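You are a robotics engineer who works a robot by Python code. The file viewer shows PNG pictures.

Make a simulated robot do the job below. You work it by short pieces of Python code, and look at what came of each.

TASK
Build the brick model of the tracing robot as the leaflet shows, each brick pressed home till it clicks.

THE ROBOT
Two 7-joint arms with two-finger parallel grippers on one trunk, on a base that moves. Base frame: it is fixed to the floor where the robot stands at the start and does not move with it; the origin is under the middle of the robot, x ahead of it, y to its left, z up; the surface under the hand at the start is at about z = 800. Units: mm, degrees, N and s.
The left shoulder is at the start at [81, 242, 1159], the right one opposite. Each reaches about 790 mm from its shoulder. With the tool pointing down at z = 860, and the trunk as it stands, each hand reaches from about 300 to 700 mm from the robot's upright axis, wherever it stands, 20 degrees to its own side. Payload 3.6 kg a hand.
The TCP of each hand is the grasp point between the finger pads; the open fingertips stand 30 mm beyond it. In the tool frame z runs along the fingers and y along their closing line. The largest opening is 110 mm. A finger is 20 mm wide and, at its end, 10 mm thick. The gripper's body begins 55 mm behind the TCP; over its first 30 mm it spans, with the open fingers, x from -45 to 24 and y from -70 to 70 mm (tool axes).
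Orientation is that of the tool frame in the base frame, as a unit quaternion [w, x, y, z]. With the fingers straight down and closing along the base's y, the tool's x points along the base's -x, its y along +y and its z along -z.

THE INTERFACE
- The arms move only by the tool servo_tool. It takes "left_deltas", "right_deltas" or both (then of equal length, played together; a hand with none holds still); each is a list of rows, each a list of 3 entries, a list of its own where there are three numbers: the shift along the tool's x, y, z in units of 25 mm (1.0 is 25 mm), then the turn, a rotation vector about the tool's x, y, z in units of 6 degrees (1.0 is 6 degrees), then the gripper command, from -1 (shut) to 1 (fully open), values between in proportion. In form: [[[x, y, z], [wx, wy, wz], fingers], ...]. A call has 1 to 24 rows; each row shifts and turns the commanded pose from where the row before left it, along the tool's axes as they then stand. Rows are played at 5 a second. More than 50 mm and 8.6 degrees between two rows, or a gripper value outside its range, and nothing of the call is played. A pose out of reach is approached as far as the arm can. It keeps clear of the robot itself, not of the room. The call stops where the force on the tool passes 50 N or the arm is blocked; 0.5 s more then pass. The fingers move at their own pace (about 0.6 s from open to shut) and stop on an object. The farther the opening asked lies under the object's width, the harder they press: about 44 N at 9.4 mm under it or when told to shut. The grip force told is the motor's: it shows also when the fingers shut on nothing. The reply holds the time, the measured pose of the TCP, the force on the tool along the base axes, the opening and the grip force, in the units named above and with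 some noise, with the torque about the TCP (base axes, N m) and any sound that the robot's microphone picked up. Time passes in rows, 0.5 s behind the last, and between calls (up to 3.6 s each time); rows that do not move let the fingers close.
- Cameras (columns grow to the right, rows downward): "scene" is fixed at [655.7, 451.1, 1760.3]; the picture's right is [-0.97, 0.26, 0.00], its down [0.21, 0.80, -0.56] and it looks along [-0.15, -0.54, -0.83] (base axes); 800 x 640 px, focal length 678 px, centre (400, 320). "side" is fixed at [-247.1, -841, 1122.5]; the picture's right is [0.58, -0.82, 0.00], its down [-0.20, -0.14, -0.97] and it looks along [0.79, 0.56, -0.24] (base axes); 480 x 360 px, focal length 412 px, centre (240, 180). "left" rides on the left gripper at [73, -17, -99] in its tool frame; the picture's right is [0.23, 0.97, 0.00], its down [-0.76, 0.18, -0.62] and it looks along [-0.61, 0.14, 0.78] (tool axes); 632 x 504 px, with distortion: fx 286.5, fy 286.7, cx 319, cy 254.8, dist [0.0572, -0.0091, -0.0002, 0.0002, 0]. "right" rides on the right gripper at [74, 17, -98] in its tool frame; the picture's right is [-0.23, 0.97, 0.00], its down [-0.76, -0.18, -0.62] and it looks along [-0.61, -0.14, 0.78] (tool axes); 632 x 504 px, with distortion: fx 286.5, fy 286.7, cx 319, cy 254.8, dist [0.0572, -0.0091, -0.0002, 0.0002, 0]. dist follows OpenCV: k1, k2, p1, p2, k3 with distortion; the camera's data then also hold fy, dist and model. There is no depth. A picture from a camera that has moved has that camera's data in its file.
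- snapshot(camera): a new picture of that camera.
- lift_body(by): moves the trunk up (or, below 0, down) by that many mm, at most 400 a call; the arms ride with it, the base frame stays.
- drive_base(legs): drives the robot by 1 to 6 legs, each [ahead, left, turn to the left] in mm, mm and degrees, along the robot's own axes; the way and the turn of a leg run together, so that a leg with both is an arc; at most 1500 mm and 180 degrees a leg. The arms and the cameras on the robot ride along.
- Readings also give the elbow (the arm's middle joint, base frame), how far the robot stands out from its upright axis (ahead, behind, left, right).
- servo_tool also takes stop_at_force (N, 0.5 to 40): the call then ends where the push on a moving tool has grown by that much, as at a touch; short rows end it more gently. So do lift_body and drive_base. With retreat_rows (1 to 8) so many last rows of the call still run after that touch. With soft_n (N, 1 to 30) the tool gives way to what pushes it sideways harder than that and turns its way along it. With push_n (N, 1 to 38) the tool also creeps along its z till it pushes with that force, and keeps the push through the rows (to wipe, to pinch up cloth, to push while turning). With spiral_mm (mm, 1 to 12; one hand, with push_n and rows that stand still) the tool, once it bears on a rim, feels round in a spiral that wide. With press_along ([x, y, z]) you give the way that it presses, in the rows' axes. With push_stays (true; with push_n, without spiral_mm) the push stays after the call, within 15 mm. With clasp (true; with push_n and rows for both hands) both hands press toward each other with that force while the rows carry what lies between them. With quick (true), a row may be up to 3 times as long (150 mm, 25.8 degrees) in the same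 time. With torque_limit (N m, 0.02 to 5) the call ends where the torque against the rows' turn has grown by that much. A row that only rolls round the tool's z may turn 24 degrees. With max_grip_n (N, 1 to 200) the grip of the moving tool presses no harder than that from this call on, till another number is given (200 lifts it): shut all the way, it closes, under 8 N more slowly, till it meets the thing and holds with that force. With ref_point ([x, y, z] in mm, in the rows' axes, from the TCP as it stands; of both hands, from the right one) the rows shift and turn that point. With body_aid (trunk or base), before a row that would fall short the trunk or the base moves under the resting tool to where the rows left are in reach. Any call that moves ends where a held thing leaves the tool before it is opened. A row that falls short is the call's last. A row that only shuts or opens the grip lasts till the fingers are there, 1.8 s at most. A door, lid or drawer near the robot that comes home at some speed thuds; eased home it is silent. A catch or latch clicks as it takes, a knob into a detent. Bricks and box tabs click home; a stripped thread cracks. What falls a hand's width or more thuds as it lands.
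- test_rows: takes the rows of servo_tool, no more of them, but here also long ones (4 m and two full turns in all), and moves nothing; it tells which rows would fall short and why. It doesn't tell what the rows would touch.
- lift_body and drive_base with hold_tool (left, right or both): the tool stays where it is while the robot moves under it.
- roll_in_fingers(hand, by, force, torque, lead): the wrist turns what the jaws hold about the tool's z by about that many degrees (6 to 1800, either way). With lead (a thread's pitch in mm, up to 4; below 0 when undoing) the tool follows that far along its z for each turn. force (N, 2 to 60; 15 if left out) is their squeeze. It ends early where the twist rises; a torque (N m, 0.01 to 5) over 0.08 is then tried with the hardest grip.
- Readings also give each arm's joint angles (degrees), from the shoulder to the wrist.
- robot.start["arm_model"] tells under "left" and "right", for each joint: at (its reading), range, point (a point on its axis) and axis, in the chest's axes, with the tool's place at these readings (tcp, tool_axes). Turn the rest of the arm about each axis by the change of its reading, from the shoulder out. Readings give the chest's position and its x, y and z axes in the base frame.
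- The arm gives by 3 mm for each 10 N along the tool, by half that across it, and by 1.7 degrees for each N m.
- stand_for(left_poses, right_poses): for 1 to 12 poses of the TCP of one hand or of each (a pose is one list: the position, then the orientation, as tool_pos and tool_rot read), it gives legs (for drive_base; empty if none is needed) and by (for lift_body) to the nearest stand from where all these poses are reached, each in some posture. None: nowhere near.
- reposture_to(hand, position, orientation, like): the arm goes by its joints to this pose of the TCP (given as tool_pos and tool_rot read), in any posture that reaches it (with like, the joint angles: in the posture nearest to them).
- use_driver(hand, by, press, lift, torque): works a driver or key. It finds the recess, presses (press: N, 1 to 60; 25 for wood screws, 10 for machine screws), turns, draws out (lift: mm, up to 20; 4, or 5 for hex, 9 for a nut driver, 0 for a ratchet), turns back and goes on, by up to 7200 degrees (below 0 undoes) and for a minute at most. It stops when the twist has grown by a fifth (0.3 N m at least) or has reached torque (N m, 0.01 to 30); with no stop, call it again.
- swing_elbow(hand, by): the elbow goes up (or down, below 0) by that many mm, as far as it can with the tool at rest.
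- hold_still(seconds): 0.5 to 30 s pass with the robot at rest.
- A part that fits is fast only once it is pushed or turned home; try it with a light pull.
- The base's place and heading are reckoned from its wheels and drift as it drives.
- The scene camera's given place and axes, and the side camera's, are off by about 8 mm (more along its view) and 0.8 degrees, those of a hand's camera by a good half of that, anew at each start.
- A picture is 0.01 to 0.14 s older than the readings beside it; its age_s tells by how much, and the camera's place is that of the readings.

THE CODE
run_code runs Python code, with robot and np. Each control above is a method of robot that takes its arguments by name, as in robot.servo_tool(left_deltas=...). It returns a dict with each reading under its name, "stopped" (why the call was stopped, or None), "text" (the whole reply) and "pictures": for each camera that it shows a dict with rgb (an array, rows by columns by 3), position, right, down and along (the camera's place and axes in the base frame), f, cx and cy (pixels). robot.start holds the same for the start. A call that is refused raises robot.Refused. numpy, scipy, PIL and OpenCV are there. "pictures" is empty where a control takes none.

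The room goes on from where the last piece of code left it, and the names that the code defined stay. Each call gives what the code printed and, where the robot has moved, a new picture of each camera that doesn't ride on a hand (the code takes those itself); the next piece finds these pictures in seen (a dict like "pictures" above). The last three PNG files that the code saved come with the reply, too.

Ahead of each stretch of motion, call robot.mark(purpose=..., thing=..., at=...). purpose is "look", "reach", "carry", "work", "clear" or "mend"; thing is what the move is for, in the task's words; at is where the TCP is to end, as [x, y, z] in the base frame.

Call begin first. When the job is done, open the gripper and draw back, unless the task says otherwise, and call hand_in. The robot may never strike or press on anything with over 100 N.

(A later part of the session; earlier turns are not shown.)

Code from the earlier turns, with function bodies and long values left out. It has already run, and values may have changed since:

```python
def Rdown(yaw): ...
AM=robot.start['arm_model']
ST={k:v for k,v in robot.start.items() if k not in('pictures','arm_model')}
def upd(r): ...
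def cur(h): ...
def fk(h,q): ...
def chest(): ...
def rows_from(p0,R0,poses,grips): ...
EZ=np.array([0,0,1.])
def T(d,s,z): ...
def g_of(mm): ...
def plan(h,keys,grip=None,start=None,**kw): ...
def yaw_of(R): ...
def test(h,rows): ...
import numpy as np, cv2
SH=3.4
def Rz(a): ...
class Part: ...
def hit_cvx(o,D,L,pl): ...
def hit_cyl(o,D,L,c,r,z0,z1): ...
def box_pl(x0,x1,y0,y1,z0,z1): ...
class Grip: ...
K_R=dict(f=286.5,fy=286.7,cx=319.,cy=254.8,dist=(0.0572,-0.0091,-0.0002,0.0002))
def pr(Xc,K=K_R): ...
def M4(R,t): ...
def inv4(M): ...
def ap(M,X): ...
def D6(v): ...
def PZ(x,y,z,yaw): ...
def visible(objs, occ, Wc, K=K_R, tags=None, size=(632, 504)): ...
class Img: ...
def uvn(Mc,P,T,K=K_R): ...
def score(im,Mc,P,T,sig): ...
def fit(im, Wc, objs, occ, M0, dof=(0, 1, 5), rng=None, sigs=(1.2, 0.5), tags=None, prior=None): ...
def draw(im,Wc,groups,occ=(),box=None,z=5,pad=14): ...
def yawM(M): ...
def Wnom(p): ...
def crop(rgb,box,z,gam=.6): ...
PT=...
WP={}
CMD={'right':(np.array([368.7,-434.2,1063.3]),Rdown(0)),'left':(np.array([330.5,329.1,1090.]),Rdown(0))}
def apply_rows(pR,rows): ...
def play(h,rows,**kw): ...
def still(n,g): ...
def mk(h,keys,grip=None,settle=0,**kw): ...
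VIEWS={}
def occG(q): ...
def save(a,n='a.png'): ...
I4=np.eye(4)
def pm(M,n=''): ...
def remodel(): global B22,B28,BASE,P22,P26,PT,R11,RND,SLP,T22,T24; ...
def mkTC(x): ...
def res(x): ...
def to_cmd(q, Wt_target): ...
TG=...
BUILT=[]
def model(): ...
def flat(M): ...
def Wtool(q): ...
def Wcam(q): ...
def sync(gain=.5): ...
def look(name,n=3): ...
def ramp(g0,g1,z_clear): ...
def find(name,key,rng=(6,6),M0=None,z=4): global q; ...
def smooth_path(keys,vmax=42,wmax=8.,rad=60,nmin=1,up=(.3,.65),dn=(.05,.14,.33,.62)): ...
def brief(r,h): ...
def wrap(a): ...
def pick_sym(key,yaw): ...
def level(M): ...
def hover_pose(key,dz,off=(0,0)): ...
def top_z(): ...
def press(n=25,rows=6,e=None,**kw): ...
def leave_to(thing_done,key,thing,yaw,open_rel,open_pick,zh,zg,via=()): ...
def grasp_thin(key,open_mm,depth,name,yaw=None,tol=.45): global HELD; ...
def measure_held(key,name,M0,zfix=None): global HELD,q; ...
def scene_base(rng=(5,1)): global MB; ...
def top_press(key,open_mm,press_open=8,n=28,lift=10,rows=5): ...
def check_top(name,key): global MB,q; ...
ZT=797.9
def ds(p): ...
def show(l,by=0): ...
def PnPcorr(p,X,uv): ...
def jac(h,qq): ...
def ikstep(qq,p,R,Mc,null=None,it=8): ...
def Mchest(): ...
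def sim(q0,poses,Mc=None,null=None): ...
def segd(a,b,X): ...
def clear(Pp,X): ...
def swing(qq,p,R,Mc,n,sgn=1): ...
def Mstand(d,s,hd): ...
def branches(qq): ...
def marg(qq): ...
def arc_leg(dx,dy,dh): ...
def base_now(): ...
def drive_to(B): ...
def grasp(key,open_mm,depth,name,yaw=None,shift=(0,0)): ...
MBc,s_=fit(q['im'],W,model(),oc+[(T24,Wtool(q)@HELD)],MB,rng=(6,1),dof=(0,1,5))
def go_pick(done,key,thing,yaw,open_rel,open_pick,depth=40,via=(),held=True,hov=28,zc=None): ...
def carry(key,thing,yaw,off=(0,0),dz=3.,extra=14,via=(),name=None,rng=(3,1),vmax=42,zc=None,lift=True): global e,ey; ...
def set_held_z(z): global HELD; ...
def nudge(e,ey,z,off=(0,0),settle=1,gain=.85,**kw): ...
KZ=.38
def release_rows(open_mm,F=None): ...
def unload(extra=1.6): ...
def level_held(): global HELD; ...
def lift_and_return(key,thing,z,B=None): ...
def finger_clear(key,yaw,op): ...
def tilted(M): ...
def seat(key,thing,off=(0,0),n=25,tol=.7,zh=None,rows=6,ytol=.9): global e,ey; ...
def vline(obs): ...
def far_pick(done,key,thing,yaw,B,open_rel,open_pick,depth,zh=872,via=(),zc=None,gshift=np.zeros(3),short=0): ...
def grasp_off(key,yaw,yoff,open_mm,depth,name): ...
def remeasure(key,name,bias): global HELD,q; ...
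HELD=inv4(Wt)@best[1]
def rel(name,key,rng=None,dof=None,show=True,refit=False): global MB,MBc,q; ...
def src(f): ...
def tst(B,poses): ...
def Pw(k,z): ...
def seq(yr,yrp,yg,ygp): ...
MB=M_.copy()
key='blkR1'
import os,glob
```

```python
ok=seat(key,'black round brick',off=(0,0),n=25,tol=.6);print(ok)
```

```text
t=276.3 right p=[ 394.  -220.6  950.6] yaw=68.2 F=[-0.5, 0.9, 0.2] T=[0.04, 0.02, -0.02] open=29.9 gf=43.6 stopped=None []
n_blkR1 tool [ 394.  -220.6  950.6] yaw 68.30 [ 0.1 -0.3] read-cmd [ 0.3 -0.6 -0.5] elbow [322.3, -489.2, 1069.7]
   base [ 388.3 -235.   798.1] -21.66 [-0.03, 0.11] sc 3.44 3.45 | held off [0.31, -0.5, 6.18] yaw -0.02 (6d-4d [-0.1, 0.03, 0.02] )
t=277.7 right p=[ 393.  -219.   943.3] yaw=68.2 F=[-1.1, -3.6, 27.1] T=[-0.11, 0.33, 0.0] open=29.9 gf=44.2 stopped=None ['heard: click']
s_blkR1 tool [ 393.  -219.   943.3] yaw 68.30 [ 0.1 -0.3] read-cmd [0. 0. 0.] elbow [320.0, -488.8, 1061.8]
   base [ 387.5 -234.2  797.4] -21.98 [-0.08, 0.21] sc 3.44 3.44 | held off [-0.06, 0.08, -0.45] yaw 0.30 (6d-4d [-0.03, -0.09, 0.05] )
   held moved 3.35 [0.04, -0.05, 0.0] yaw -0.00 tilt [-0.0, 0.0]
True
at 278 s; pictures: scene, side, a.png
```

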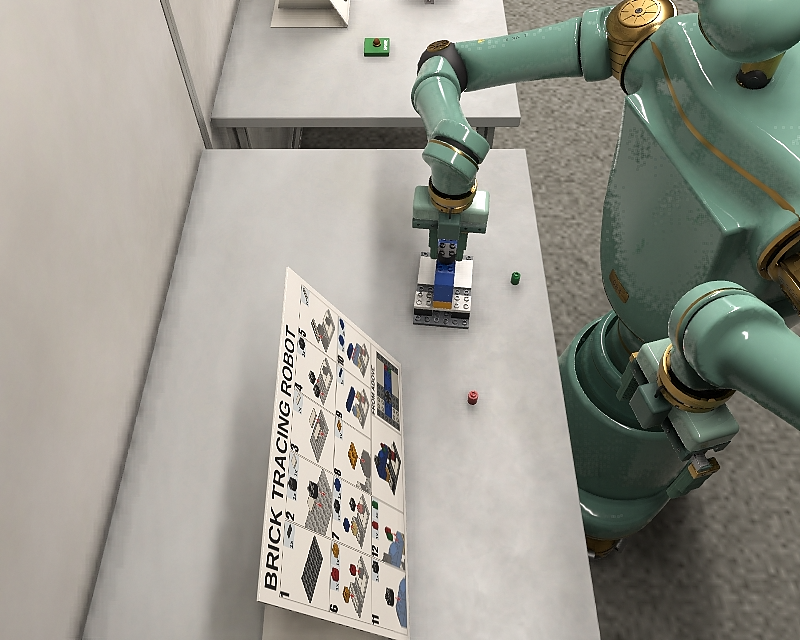

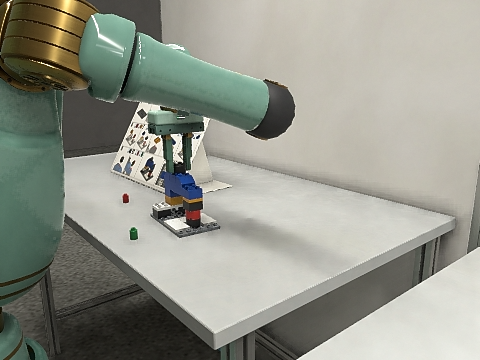

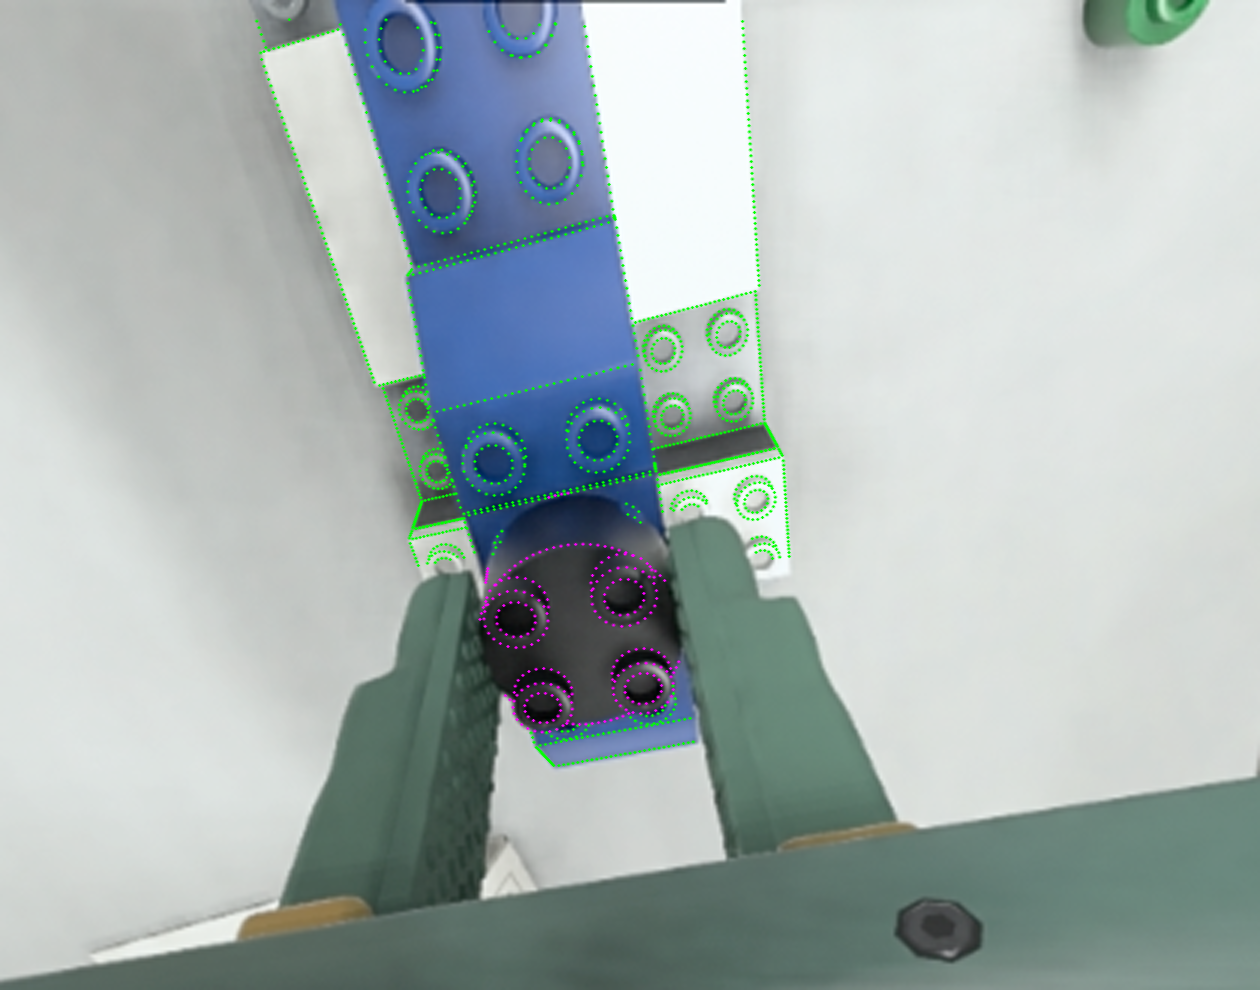

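```python
BUILT.append('blkR1');MB[2,3]=ZT
Xs=ap(MB,np.array([[x,y,z] for x in(-16,16) for y,z in((0,132),(32,132),(48,113),(-16,113),(-64,94))]))
def mclear(Pp): return min(clear(Pp,X)[0] for X in Xs)
q0=np.array(ST['right_joint angles']);Mc=Mchest();print(Mc[:3,3],np.round(ap(Mc,jac('right',q0)[3]),0))
p0=cur('right')[0];pr=np.r_[WP['red1'][:2,3],838]
for yaw in (69,110,159):
    ps=smooth_path([(p0,Rdown(68)),(p0+EZ*45,Rdown(68)),(pr+EZ*130,Rdown(yaw)),(pr,Rdown(yaw))],rad=25)
    o=sim(q0,ps);print(yaw,'elbow',np.round(o[-1][1][3]),'clear',[round(mclear(x[1])) for x in o[::2]],round(mclear(o[-1][1])),np.round(o[-1][0]))
    for sg in(-1,1):
        sw=swing(o[-1][0],pr,Rdown(yaw),Mc,16,sg);print('   ',sg,[(tuple(np.round(P[3]).astype(int).tolist()),round(mclear(P))) for _,P in sw[3::4]])
print([ (k,np.round(v['read'][:3,3]).tolist(),np.round(ap(Mc,jac('right',np.array(v['q']))[3])[3,2]).tolist()) for k,v in VIEWS.items() if 'q' in v and k[0] in 'g'])
print(AM['right']['range'])
```

```text
[  33.6 -110.9 1162.3] [[  53. -284. 1159.]
 [  53. -352. 1159.]
 [ 127. -401. 1129.]
 [ 318. -489. 1064.]
 [ 361. -405. 1082.]
 [ 392. -218. 1134.]
 [ 392. -219. 1079.]]
Traceback (most recent call last):
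  File "code107", line 4, in mclear
    def mclear(Pp): return min(clear(Pp,X)[0] for X in Xs)
                           ~~~^^^^^^^^^^^^^^^^^^^^^^^^^^^^
  File "code107", line 4, in <genexpr>
    def mclear(Pp): return min(clear(Pp,X)[0] for X in Xs)
                               ~~~~~^^^^^^
  File "code39", line 6, in clear
    def clear(Pp,X): return min(segd(Pp[1],Pp[3],X),segd(Pp[3],Pp[5],X)),segd(Pp[5],Pp[5]-EZ*130,X)
                                ~~~~^^^^^^^^^^^^^^^
  File "code39", line 5, in segd
    t=np.clip((X-a)@(b-a)/((b-a)@(b-a)),0,1);return np.linalg.norm(X-(a+t[:,None]*(b-a)),axis=1).min()
                                                                        ~^^^^^^^^
IndexError: invalid index to scalar variable.
at 278 s; pictures: none, as the robot has not moved
```

```python
def mclear(Pp): return clear(Pp,Xs)[0]
for yaw in (69,110,159):
    ps=smooth_path([(p0,Rdown(68)),(p0+EZ*45,Rdown(68)),(pr+EZ*130,Rdown(yaw)),(pr,Rdown(yaw))],rad=25)
    o=sim(q0,ps);print(yaw,'elbow',np.round(o[-1][1][3]),'clear',[round(mclear(x[1])) for x in o[::2]],round(mclear(o[-1][1])),np.round(o[-1][0]))
    for sg in(-1,1):
        sw=swing(o[-1][0],pr,Rdown(yaw),Mc,16,sg);print('   ',sg,[(tuple(np.round(P[3]).astype(int).tolist()),round(mclear(P))) for _,P in sw[3::4]])
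print([ (k,np.round(v['read'][:3,3]).tolist(),np.round(ap(Mc,jac('right',np.array(v['q']))[3])[3,2]).tolist()) for k,v in VIEWS.items() if 'q' in v and k[0] in 'g'])
print(AM['right']['range'])
```

```text
69 elbow [ 313. -281. 1000.] clear [205, 220, 195, 167, 109, 88, 85] 85 [  67.   -8.  -73.   74.   95. -123.   48.]
    -1 [((287, -264, 970), 81), ((256, -240, 948), 95), ((225, -212, 939), 116), ((201, -186, 939), 135)]
    1 [((334, -289, 1036), 106), ((348, -289, 1075), 128), ((355, -281, 1115), 151), ((354, -266, 1152), 170)]
110 elbow [ 283. -261.  966.] clear [204, 224, 192, 157, 109, 85, 82] 82 [  57.  -12.  -60.   74.   87. -136.    7.]
    -1 [((251, -236, 946), 97), ((222, -208, 938), 119), ((198, -183, 939), 138), ((180, -161, 946), 153)]
    1 [((310, -279, 995), 83), ((332, -288, 1031), 103), ((347, -289, 1070), 125), ((354, -282, 1109), 148)]
159 elbow [ 192. -176.  941.] clear [205, 227, 211, 192, 171, 147, 126, 99, 141, 143] 143 [  37.  -32.  -28.   74.  106. -211.   -5.]
    -1 [((218, -204, 938), 122), ((240, -226, 942), 105), ((260, -243, 950), 93), ((278, -258, 963), 84)]
    1 [((166, -142, 956), 166), ((146, -112, 982), 184), ((135, -87, 1013), 196), ((131, -71, 1045), 203)]
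[('g1', [388.0, -82.0, 834.0], 959.0), ('g2', [536.0, -240.0, 833.0], 972.0), ('g3', [507.0, -320.0, 834.0], 961.0), ('g3g', [508.0, -320.0, 833.0], 960.0), ('g4', [841.0, -11.0, 834.0], 1206.0), ('g5', [234.0, -448.0, 839.0], 1225.0), ('g6', [322.0, -545.0, 839.0], 1182.0), ('g7', [736.0, -326.0, 831.0], 1050.0), ('g8', [476.0, -540.0, 835.0], 1073.0), ('g9', [457.0, -443.0, 837.0], 1066.0), ('g10', [343.0, -393.0, 837.0], 1130.0), ('g11', [701.0, -653.0, 837.0], 1145.0), ('g11b', [238.0, -764.0, 892.0], 1194.0), ('g12a', [785.0, -379.0, 830.0], 1096.0), ('g12', [785.0, -379.0, 830.0], 1096.0), ('g12b', [378.0, -668.0, 886.0], 1139.0), ('g13', [565.0, -496.0, 836.0], 1053.0), ('g14', [608.0, -288.0, 834.0], 1029.0)]
[[-66.0, 170.0], [-23.0, 147.0], [-147.0, 147.0], [2.0, 144.0], [-164.0, 164.0], [-164.0, 164.0], [-172.0, 172.0]]
at 278 s; pictures: none, as the robot has not moved
```

```python
key='red1'
r=go_pick('black round brick',key,'small red round brick',69,42,38,depth=39,hov=40)
if r is not None:
    Pp=ap(Mchest(),jac('right',np.array(ST['right_joint angles']))[3]);print('elbow',np.round(Pp[3]),'clear',round(mclear(Pp)),ST['chest position'])
    find('red1_h',key,rng=(8,0),z=5)
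    o=sim(np.array(ST['right_joint angles']),[(np.r_[WP[key][:2,3],z_],Rdown(69)) for z_ in(865,850,837)]);print(np.round(o[-1][1][3]),round(mclear(o[-1][1])))
```

```text
17 rows: every row is in reach
t=278.6 right p=[ 394.1 -218.8  944.6] yaw=68.2 F=[0.2, 0.4, 0.7] T=[0.01, 0.02, 0.0] open=41.8 gf=0.1 stopped=None []
t=281.5 right p=[414.2 -10.3 876.8] yaw=68.8 F=[-0.2, -0.3, -0.1] T=[0.01, 0.01, 0.01] open=38.0 gf=0.0 stopped=None []
elbow [ 331. -285. 1029.] clear 110 [35.7, -110.8, 1164.6]
red1_h tool [414.2 -10.3 876.8] yaw 68.83 [-0. -0.] read-cmd [ 0.1  0.1 -0. ] elbow [331.5, -287.4, 1026.7]
Traceback (most recent call last):
  File "code109", line 6, in <module>
    find('red1_h',key,rng=(8,0),z=5)
    ~~~~^^^^^^^^^^^^^^^^^^^^^^^^^^^^
  File "code24", line 43, in find
    M,s_=fit(q['im'],W,[(PT[key],I4)],oc,M0,rng=rng,dof=(0,1,5) if rng[1] else (0,1));pm(M,key+' %.2f'%s_)
         ~~~^^^^^^^^^^^^^^^^^^^^^^^^^^^^^^^^^^^^^^^^^^^^^^^^^^^^^^^^^^^^^^^^^^^^^^^^^
TypeError: 'numpy.ndarray' object is not callable
at 282 s; pictures: scene, side
```

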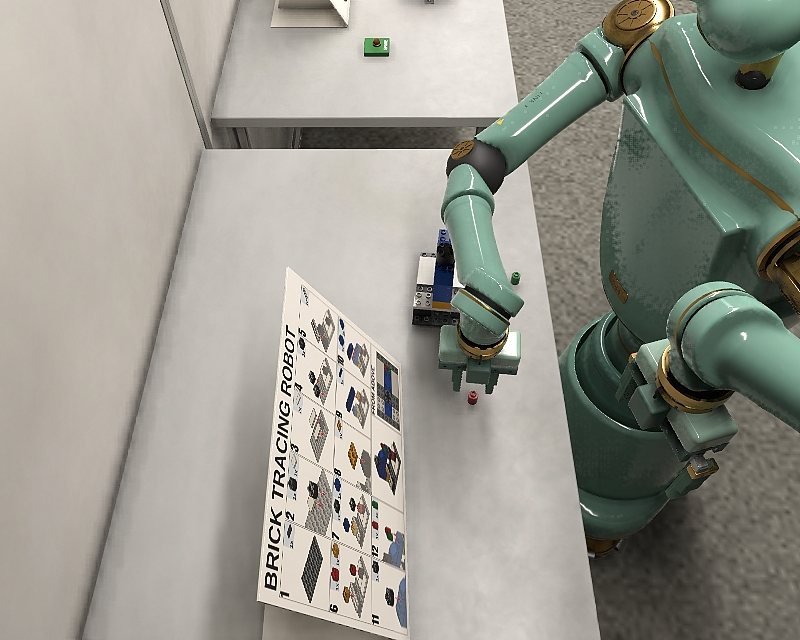

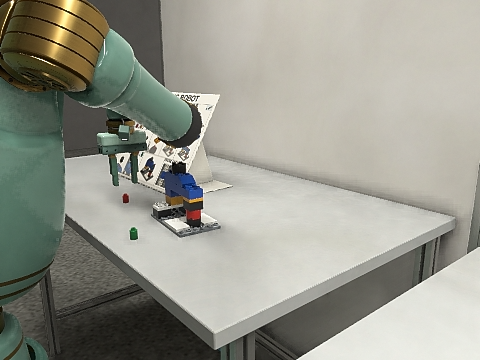

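```python
print(type(fit))
import types,re,linecache
used=set()
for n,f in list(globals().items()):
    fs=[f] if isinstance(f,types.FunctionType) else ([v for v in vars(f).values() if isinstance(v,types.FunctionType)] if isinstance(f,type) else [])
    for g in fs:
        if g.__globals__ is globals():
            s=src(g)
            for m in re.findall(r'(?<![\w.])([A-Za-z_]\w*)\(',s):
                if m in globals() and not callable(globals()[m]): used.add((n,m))
print(used)
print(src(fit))
```

```text
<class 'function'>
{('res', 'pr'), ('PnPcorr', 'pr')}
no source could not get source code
at 282 s; pictures: none, as the robot has not moved
```

```python
import dis
def pr(Xc,K=K_R):
    x=Xc[:,0]/Xc[:,2];y=Xc[:,1]/Xc[:,2];r2=x*x+y*y;k1,k2,p1,p2=K['dist'][:4];g=1+k1*r2+k2*r2*r2
    return np.c_[K['f']*(x*g+2*p1*x*y+p2*(r2+2*x*x))+K['cx'],K['fy']*(y*g+p1*(r2+2*y*y)+2*p2*x*y)+K['cy']]
def _chk():
    def gl(co):
        out={i.argval for i in dis.get_instructions(co) if i.opname=='LOAD_GLOBAL'}
        for c in co.co_consts:
            if hasattr(c,'co_code'): out|=gl(c)
        return out
    G=globals();seen_=set();todo=['go_pick','find','grasp','carry','seat','rel','remeasure','unload','top_press','draw','sim','avg'];data=set()
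    while todo:
        n=todo.pop()
        if n in seen_ or n not in G: continue
        seen_.add(n);f=G[n]
        fs=[f] if isinstance(f,types.FunctionType) and f.__globals__ is G else ([v for v in vars(f).values() if isinstance(v,types.FunctionType) and v.__globals__ is G] if isinstance(f,type) else [])
        if not fs and not callable(f) and not isinstance(f,types.ModuleType): data.add(n)
        for g in fs: todo+=list(gl(g.__code__))
    return sorted(data)
print(_chk());print(K_R)
find('red1_h',key,rng=(8,0),z=5)
o_=sim(np.array(ST['right_joint angles']),[(np.r_[WP[key][:2,3],z_],Rdown(69)) for z_ in(865,850,837)]);print(np.round(o_[-1][1][3]),round(mclear(o_[-1][1])))
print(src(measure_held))
```

```text
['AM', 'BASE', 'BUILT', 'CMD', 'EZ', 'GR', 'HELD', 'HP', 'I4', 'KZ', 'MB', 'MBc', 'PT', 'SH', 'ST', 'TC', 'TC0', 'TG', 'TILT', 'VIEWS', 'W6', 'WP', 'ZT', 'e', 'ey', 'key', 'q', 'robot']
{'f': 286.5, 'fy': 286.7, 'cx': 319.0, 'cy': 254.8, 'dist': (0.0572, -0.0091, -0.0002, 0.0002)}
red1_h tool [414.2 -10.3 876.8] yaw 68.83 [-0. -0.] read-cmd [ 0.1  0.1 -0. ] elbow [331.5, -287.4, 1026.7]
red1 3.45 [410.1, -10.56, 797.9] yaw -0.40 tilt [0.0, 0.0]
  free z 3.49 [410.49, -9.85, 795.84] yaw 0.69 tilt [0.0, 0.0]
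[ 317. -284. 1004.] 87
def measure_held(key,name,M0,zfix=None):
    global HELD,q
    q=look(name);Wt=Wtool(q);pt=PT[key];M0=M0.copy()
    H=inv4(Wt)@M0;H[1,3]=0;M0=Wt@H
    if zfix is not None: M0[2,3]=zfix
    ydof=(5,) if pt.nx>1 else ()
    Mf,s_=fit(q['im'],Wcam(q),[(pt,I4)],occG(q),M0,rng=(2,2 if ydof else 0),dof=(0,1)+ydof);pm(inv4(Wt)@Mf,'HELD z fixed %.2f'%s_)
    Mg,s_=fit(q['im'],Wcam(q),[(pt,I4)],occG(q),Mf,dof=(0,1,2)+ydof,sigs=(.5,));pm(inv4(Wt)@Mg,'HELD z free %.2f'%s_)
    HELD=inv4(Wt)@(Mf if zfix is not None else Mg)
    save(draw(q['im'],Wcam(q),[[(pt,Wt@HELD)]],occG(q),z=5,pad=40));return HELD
at 282 s; pictures: a.png
```

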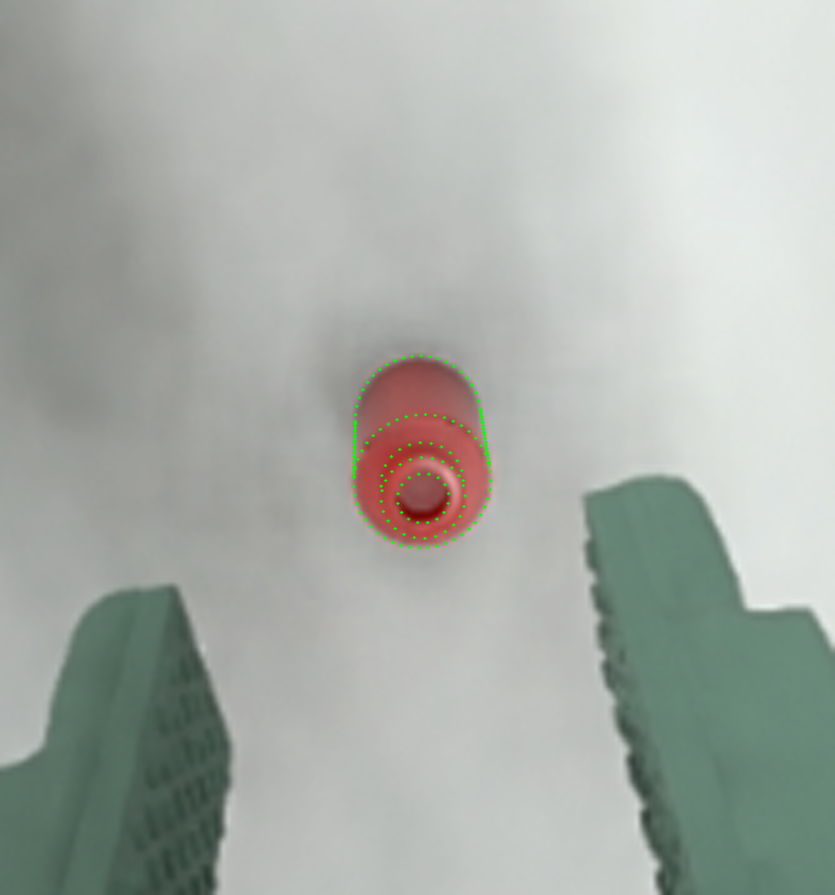

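```python
WP[key]=PZ(*WP[key][:3,3],-21)
grasp(key,30,39,'red1_g',yaw=69);pm(HELD,'HELD')
Pp=ap(Mchest(),jac('right',np.array(ST['right_joint angles']))[3]);print('elbow',np.round(Pp[3]),'clear',round(mclear(Pp)))
```

```text
t=283.7 right p=[409.7 -11.3 838.6] yaw=69.1 F=[0.6, -0.6, -0.3] T=[-0.03, 0.01, -0.01] open=14.1 gf=44.4 stopped=None []
red1_g tool [409.7 -11.3 838.6] yaw 69.19 [-0.1 -0.2] read-cmd [-0.4 -0.7  1.7] elbow [322.1, -284.4, 1004.9]
HELD z fixed 3.16 [-1.87, 0.07, 40.69] yaw -89.81 tilt [0.19, 0.06]
HELD z free 3.19 [-2.43, -0.01, 41.72] yaw -89.81 tilt [0.19, 0.06]
HELD [-2.43, -0.01, 41.72] yaw -89.81 tilt [0.19, 0.06]
elbow [ 319. -285. 1006.] clear 88
at 284 s; pictures: scene, side, a.png
```

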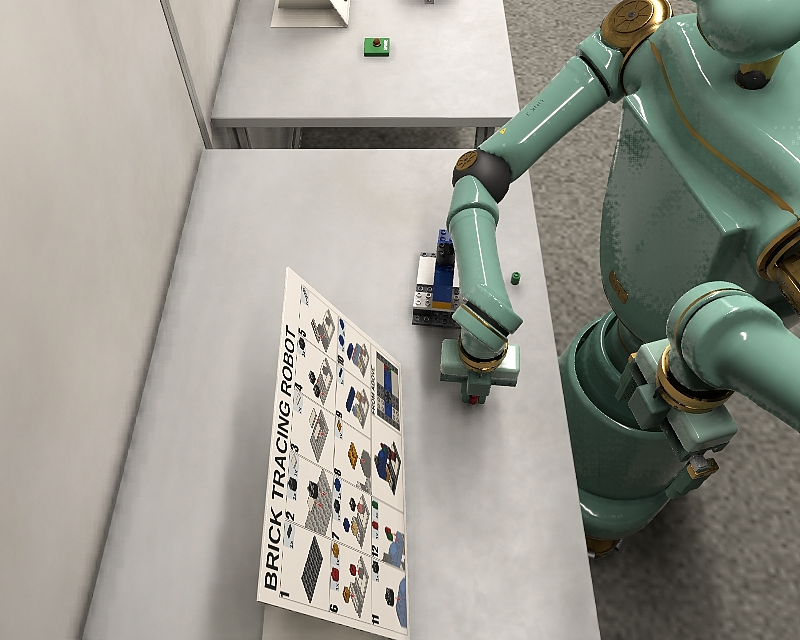

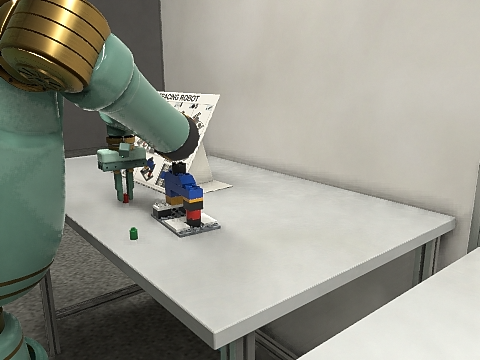

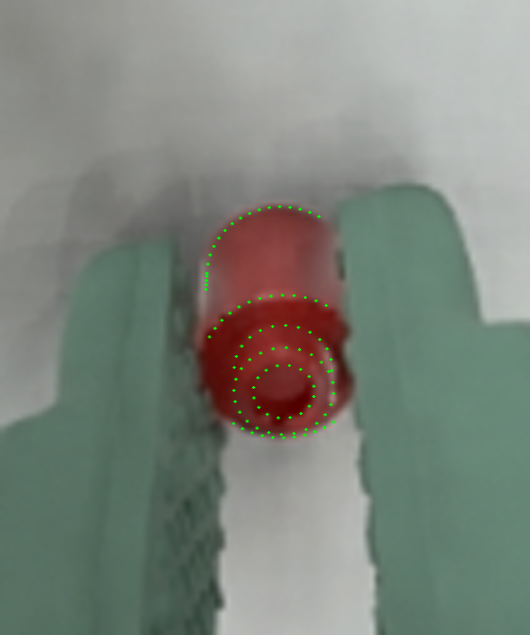

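```python
set_held_z(40.3);level_held();pm(HELD,'HELD')
r=carry(key,'small red round brick',69,off=(0,0),dz=3,extra=16)
```

```text
HELD [-1.64, 0.14, 40.3] yaw -89.81 tilt [0.0, 0.0]
[ 373.3 -290.3  935. ] 68.2 17 rows: every row is in reach
t=287.2 right p=[ 373.9 -292.3  935.3] yaw=68.4 F=[-1.0, -0.2, -0.8] T=[0.01, -0.02, -0.02] open=14.1 gf=44.9 stopped=None []
p_red1 tool [ 373.9 -292.3  935.3] yaw 68.38 [-0.   0.1] read-cmd [ 0.3 -1.   0.1] elbow [273.1, -556.1, 1056.5]
   base [ 388.7 -234.5  797.6] -21.84 [0.03, 0.24] sc 3.62 3.63 | held off [-0.22, -1.75, 7.48] yaw 0.03 (6d-4d [-0.12, -0.19, 0.15] )
   held moved 3.30 [0.31, 0.0, 0.0] yaw -0.00 tilt [0.0, 0.0]
at 287 s; pictures: scene, side, a.png
```

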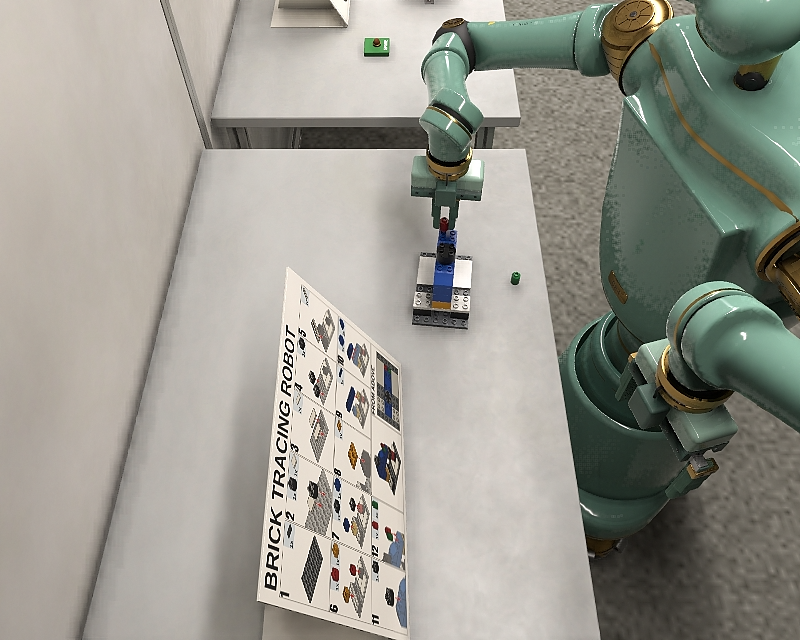

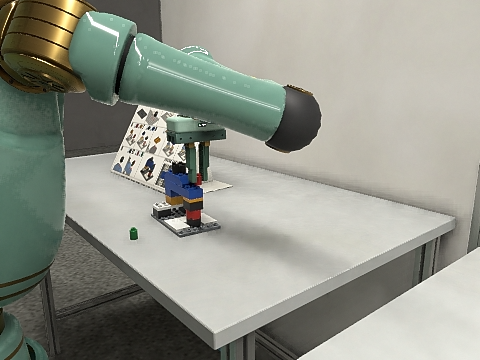

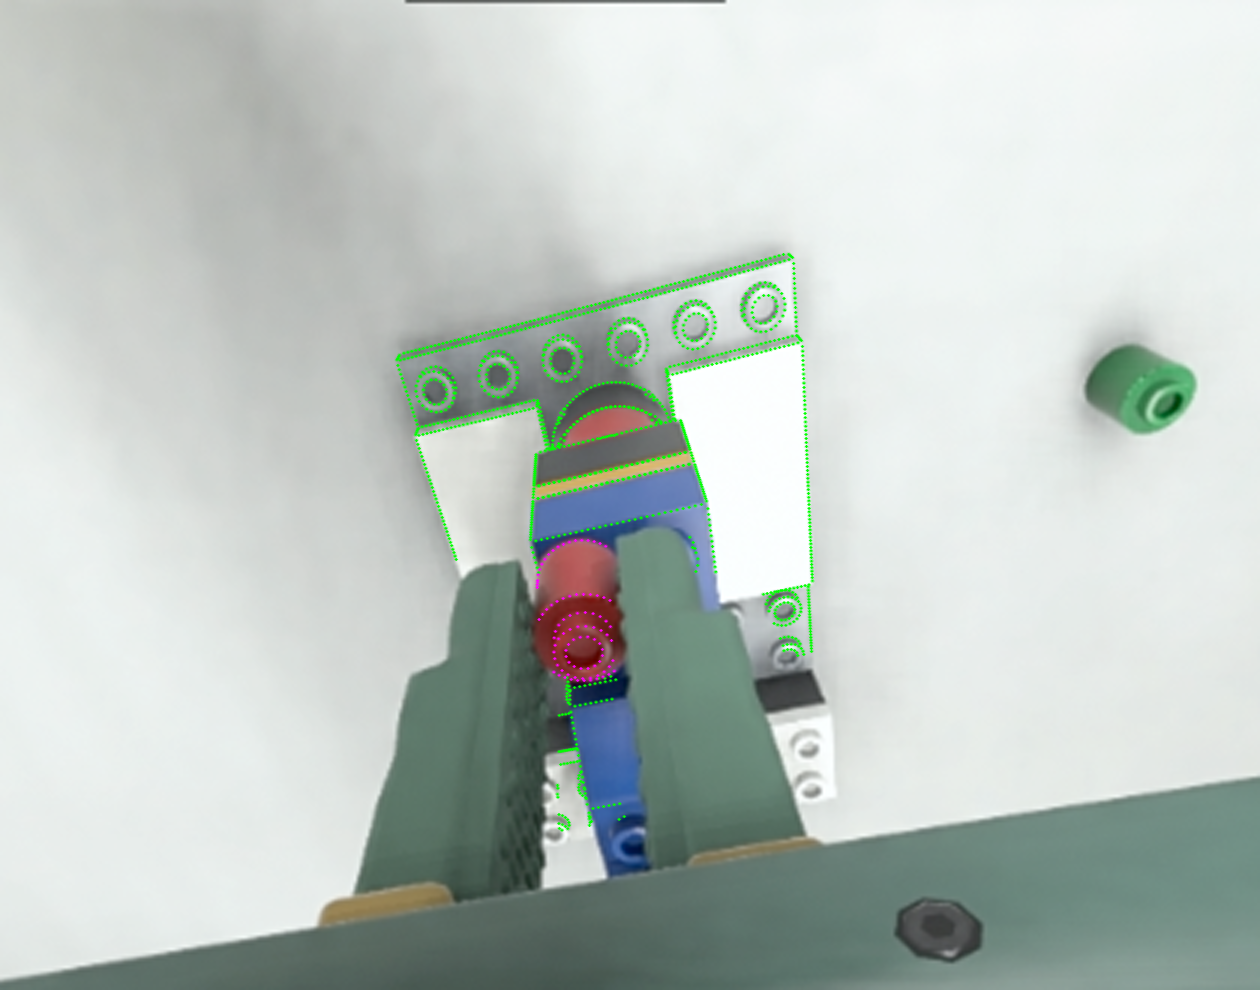

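```python
HELD[1,3]=-.1;e,ey=rel('p_red1b',key,show=False)
ok=seat(key,'small red round brick',off=(0,0),n=18,tol=.6);print(ok)
```

```text
p_red1b tool [ 373.9 -292.3  935.3] yaw 68.38 [-0.   0.1] read-cmd [ 0.3 -1.   0.1] elbow [273.1, -556.1, 1056.5]
   base [ 388.6 -234.5  797.6] -21.84 [0.03, 0.24] sc 3.60 3.60 | held off [0.03, -1.75, 7.5] yaw 0.03 (6d-4d [-0.11, -0.17, 0.12] )
t=287.9 right p=[ 375.5 -291.8  934.9] yaw=68.4 F=[1.3, -0.9, 0.2] T=[-0.01, 0.02, -0.01] open=14.1 gf=43.9 stopped=None []
n_red1 tool [ 375.5 -291.8  934.9] yaw 68.40 [-0.   0.2] read-cmd [ 1.4 -1.9  1.7] elbow [275.1, -553.4, 1054.1]
   base [ 389.3 -235.9  798.8] -21.88 [-0.04, 0.21] sc 3.63 3.63 | held off [0.32, 0.53, 5.93] yaw 0.08 (6d-4d [-0.05, -0.09, 0.06] )
t=288.4 right p=[ 375.5 -291.9  935. ] yaw=68.4 F=[0.2, 0.1, 0.0] T=[0.02, -0.01, -0.03] open=14.1 gf=44.4 stopped=None []
n_red1 tool [ 375.5 -291.9  935. ] yaw 68.39 [-0.   0.2] read-cmd [ 1.7 -1.8  1.8] elbow [275.1, -553.4, 1054.1]
   base [ 389.2 -235.9  798.9] -21.88 [-0.05, 0.22] sc 3.57 3.58 | held off [0.39, 0.42, 6.01] yaw 0.08 (6d-4d [-0.05, -0.1, 0.06] )
t=289.8 right p=[ 374.5 -292.3  931.6] yaw=68.4 F=[-2.2, -1.9, 17.2] T=[0.0, 0.1, 0.06] open=14.1 gf=44.1 stopped=None []
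s_red1 tool [ 374.5 -292.3  931.6] yaw 68.41 [0.2 0.2] read-cmd [0. 0. 0.] elbow [271.0, -554.7, 1053.4]
   base [ 389.  -235.6  798.4] -21.81 [0.03, 0.24] sc 3.62 3.64 | held off [-0.09, -0.5, 3.06] yaw 0.02 (6d-4d [-0.12, -0.16, 0.08] )
   held moved 3.22 [0.07, -0.06, 0.0] yaw -0.00 tilt [-0.0, -0.0]
False
at 290 s; pictures: scene, side, a.png
```

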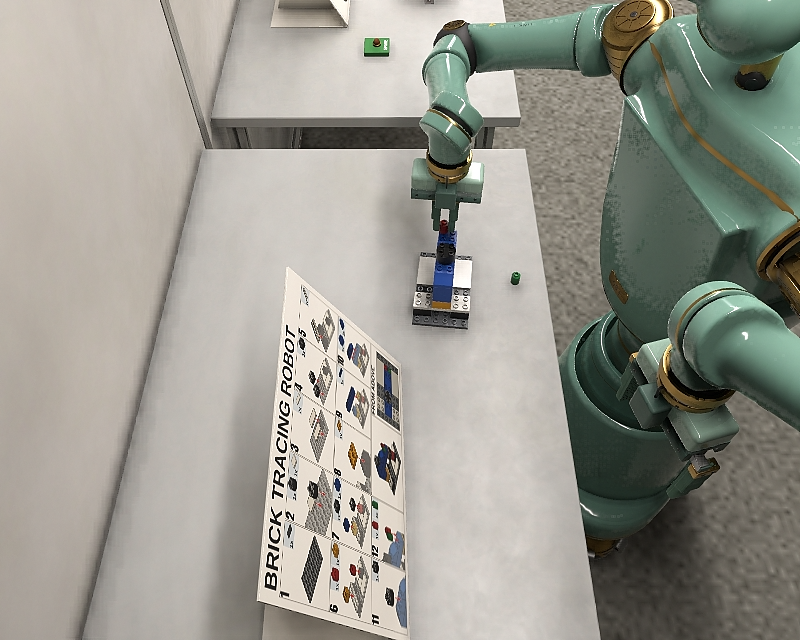

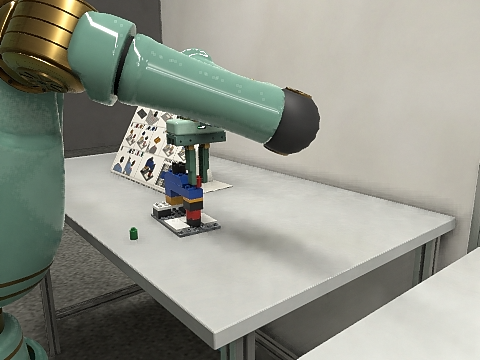

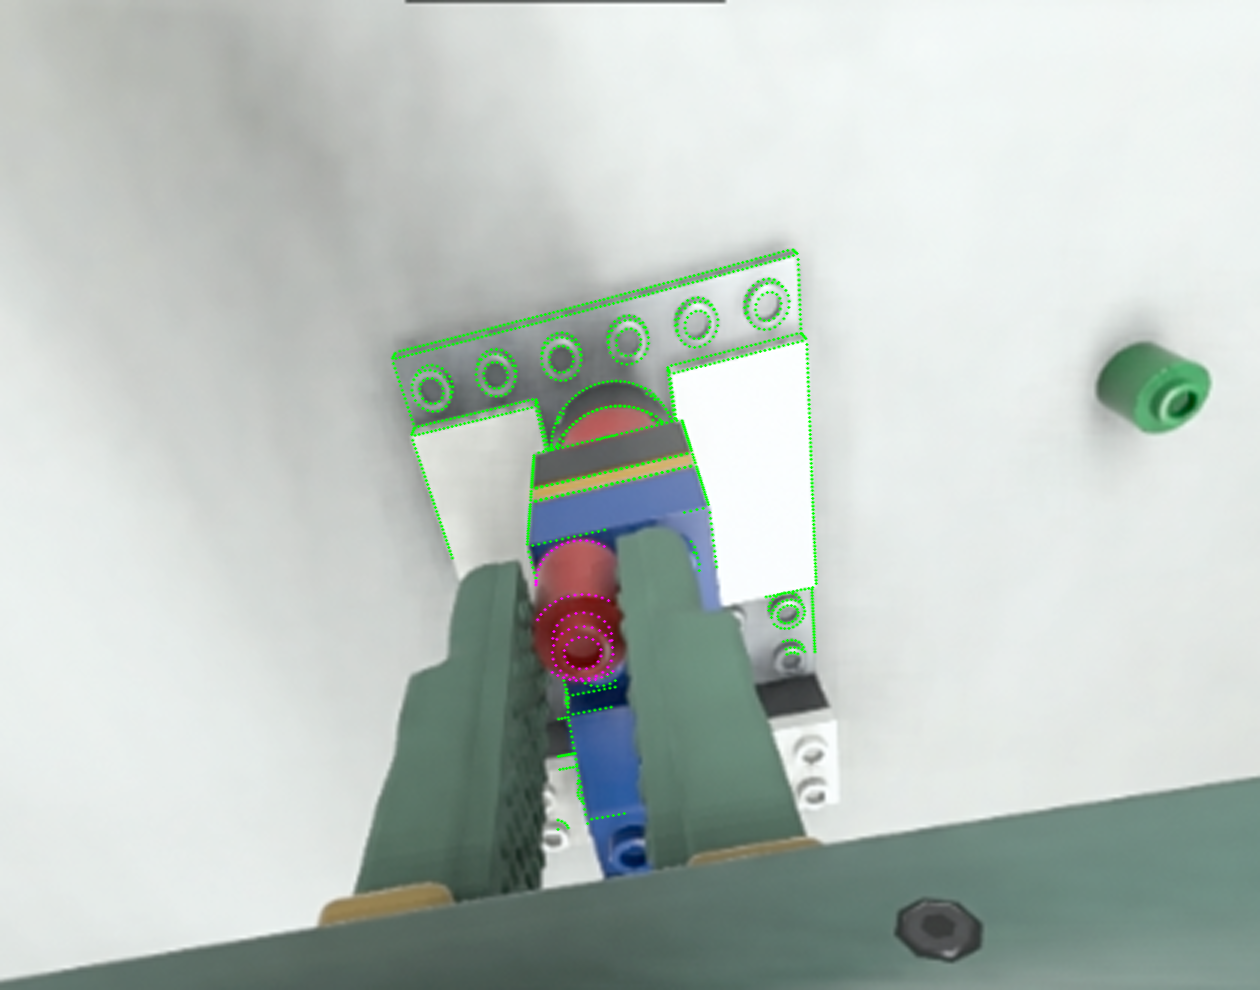

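```python
robot.mark(purpose='mend',thing='small red round brick',at=[float(x) for x in hover_pose(key,-SH)[0]])
set_held_z(39.7);HELD[1,3]=-.1
p,R=cur('right');up=max(0,ST['right_contact_force'][2])*KZ;CMD['right']=(p-EZ*up,R)
d=MB[:3,:3]@np.array([.1,.8,0])
r=play('right',rows_from(*CMD['right'],[(p+EZ*1.,R),(p+EZ*1.+d,R)],[-1,-1])+still(1,-1))
e,ey=rel('u_red1',key,show=False);print(ST['right_contact_force'])
ok=seat(key,'small red round brick',off=(0,0),n=22,tol=.5);print(ok)
```

```text
t=290.5 right p=[ 375.  -291.8  931.3] yaw=68.4 F=[-0.2, -0.4, -0.2] T=[0.01, 0.0, 0.01] open=14.1 gf=44.1 stopped=None []
u_red1 tool [ 375.  -291.8  931.3] yaw 68.39 [-0.   0.1] read-cmd [ 0.1 -0.2 -1.3] elbow [271.6, -553.9, 1055.8]
   base [ 389.  -235.2  797.5] -21.84 [0.03, 0.21] sc 3.64 3.65 | held off [0.21, -0.6, 4.23] yaw 0.04 (6d-4d [-0.11, -0.15, 0.11] )
[-0.2, -0.4, -0.2]
t=291.2 right p=[ 376.3 -290.5  931.1] yaw=68.4 F=[0.9, -0.5, -0.8] T=[0.01, 0.03, 0.01] open=14.1 gf=44.4 stopped=None []
n_red1 tool [ 376.3 -290.5  931.1] yaw 68.39 [0.1 0.1] read-cmd [ 1.4  0.7 -2.8] elbow [273.9, -549.0, 1055.8]
   base [ 389.9 -235.   796.6] -21.90 [-0.13, 0.24] sc 3.63 3.63 | held off [0.47, 0.63, 5.0] yaw 0.09 (6d-4d [0.04, -0.08, 0.01] )
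t=291.9 right p=[ 374.4 -291.1  932.8] yaw=68.4 F=[-0.2, -0.1, -0.5] T=[-0.02, 0.01, 0.01] open=14.1 gf=44.7 stopped=None []
n_red1 tool [ 374.4 -291.1  932.8] yaw 68.43 [0.  0.2] read-cmd [-0.1  0.3 -1.1] elbow [275.6, -553.5, 1054.8]
   base [ 388.7 -235.3  797.9] -21.79 [-0.03, 0.17] sc 3.63 3.64 | held off [-0.3, 0.13, 5.42] yaw 0.04 (6d-4d [-0.09, -0.05, 0.05] )
t=293.3 right p=[ 374.2 -291.   931.2] yaw=68.2 F=[-2.2, -3.3, 22.1] T=[-0.12, 0.0, -0.01] open=14.1 gf=43.7 stopped=None []
s_red1 tool [ 374.2 -291.   931.2] yaw 68.33 [ 0.4 -0. ] read-cmd [0. 0. 0.] elbow [271.7, -553.7, 1055.7]
   base [ 389.  -235.7  798.1] -21.90 [0.03, 0.2] sc 3.58 3.59 | held off [-0.58, 0.29, 3.58] yaw 0.04 (6d-4d [-0.14, -0.12, 0.1] )
   held moved 3.30 [0.04, -0.01, 0.0] yaw -0.00 tilt [0.0, 0.0]
False
at 293 s; pictures: scene, side, a.png
```

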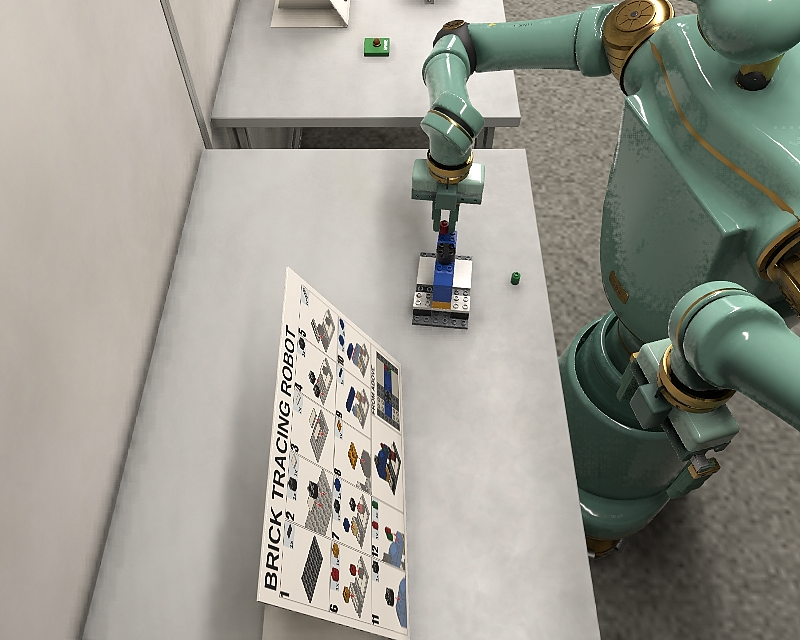

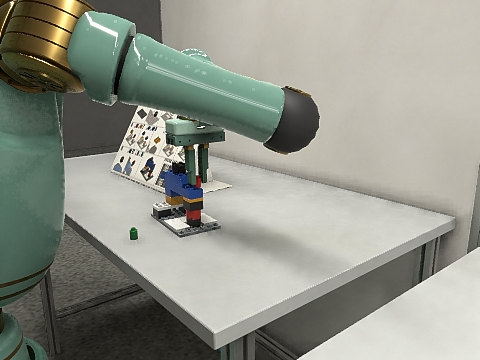

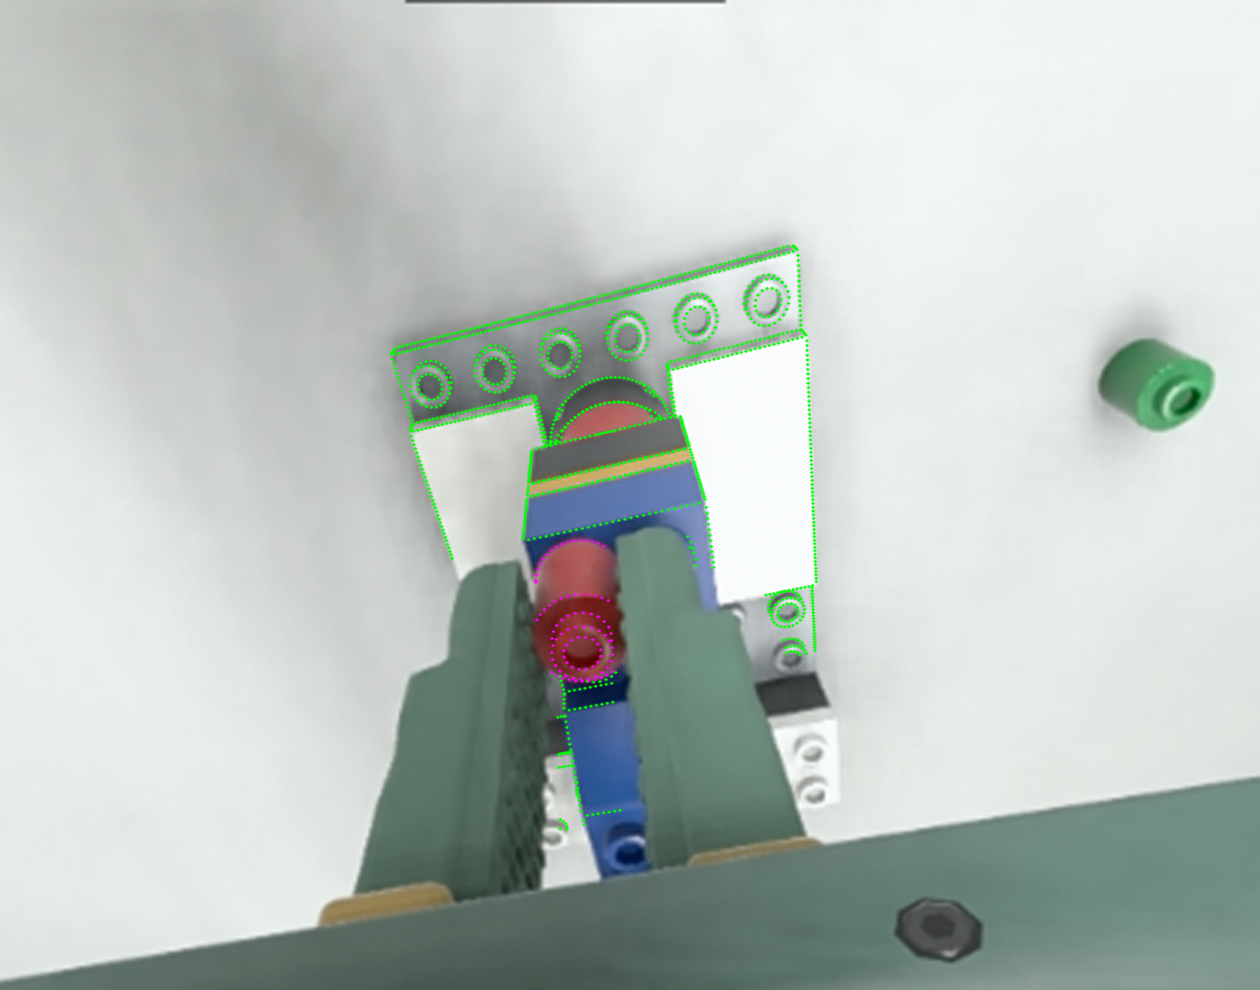

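```python
q=look('z_red1',n=8);W=Wcam(q);oc=occG(q);Mh=Wtool(q)@HELD;oc2=oc+[(PT[key],Mh)]
mod=model();names=['base']+BUILT
for sel in (names,['long','orgP','blkA','slope'],['long'],['base','tile24a','tile24b']):
    parts=[m for n_,m in zip(names,mod) if n_ in sel];rest=[(p_,MBc@m_) for n_,(p_,m_) in zip(names,mod) if n_ not in sel]
    for dof in((0,1),(0,1,2,5)):
        M_,s_=fit(q['im'],W,parts,oc2+rest,MBc,dof=dof,sigs=(.5,));print(sel[:4],dof,np.round((inv4(M_)@Mh)[:3,3]-TG[key][:3,3],2),'%.2f'%s_)
for dof in((0,1),(0,1,2),(0,1,2,3,4)):
    M_,s_=fit(q['im'],W,[(PT[key],I4)],oc+[(p_,MBc@m_) for p_,m_ in mod[1:]],Mh,dof=dof,sigs=(.5,));pm(inv4(Wtool(q))@M_,'held %.2f'%s_)
save(draw(q['im'],W,[[(p_,MBc@m_) for p_,m_ in mod],[(PT[key],Mh)]],oc,box=(285,135,385,250),z=10))
save(crop(q['rgb'],(285,135,385,250),10,gam=.7),'b.png')
print(vars(PT['red1']).keys(),PT['red1'].a,PT['red1'].h)
```

```text
z_red1 tool [ 374.2 -291.   931.2] yaw 68.33 [ 0.4 -0. ] read-cmd [0. 0. 0.] elbow [271.7, -553.7, 1055.7]
['base', 'blkR2', 'tile22', 'tile24a'] (0, 1) [-0.7  0.2  3.6] 3.59
['base', 'blkR2', 'tile22', 'tile24a'] (0, 1, 2, 5) [-0.7  0.2  3.6] 3.59
['long', 'orgP', 'blkA', 'slope'] (0, 1) [-0.6  0.2  3.6] 4.19
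['long', 'orgP', 'blkA', 'slope'] (0, 1, 2, 5) [-0.7 -0.   4.2] 4.21
['long'] (0, 1) [-0.7  0.2  3.6] 4.25
['long'] (0, 1, 2, 5) [-0.7 -0.2  4.7] 4.30
['base', 'tile24a', 'tile24b'] (0, 1) [-0.7  0.2  3.6] 3.42
['base', 'tile24a', 'tile24b'] (0, 1, 2, 5) [-0.6  0.3  3.6] 3.42
held 3.29 [-1.29, -0.14, 39.7] yaw -89.81 tilt [-0.0, -0.0]
held 3.31 [-0.6, 0.04, 38.38] yaw -89.81 tilt [-0.0, -0.0]
held 3.31 [-0.73, -0.08, 38.72] yaw -89.81 tilt [-0.24, 0.26]
dict_keys(['kind', 'nx', 'ny', 'h', 'a', 'b', 'studs', 'lip', 'planes', 'P', 'T', 'tag']) 7.75 19.2
at 293 s; pictures: a.png, b.png
```

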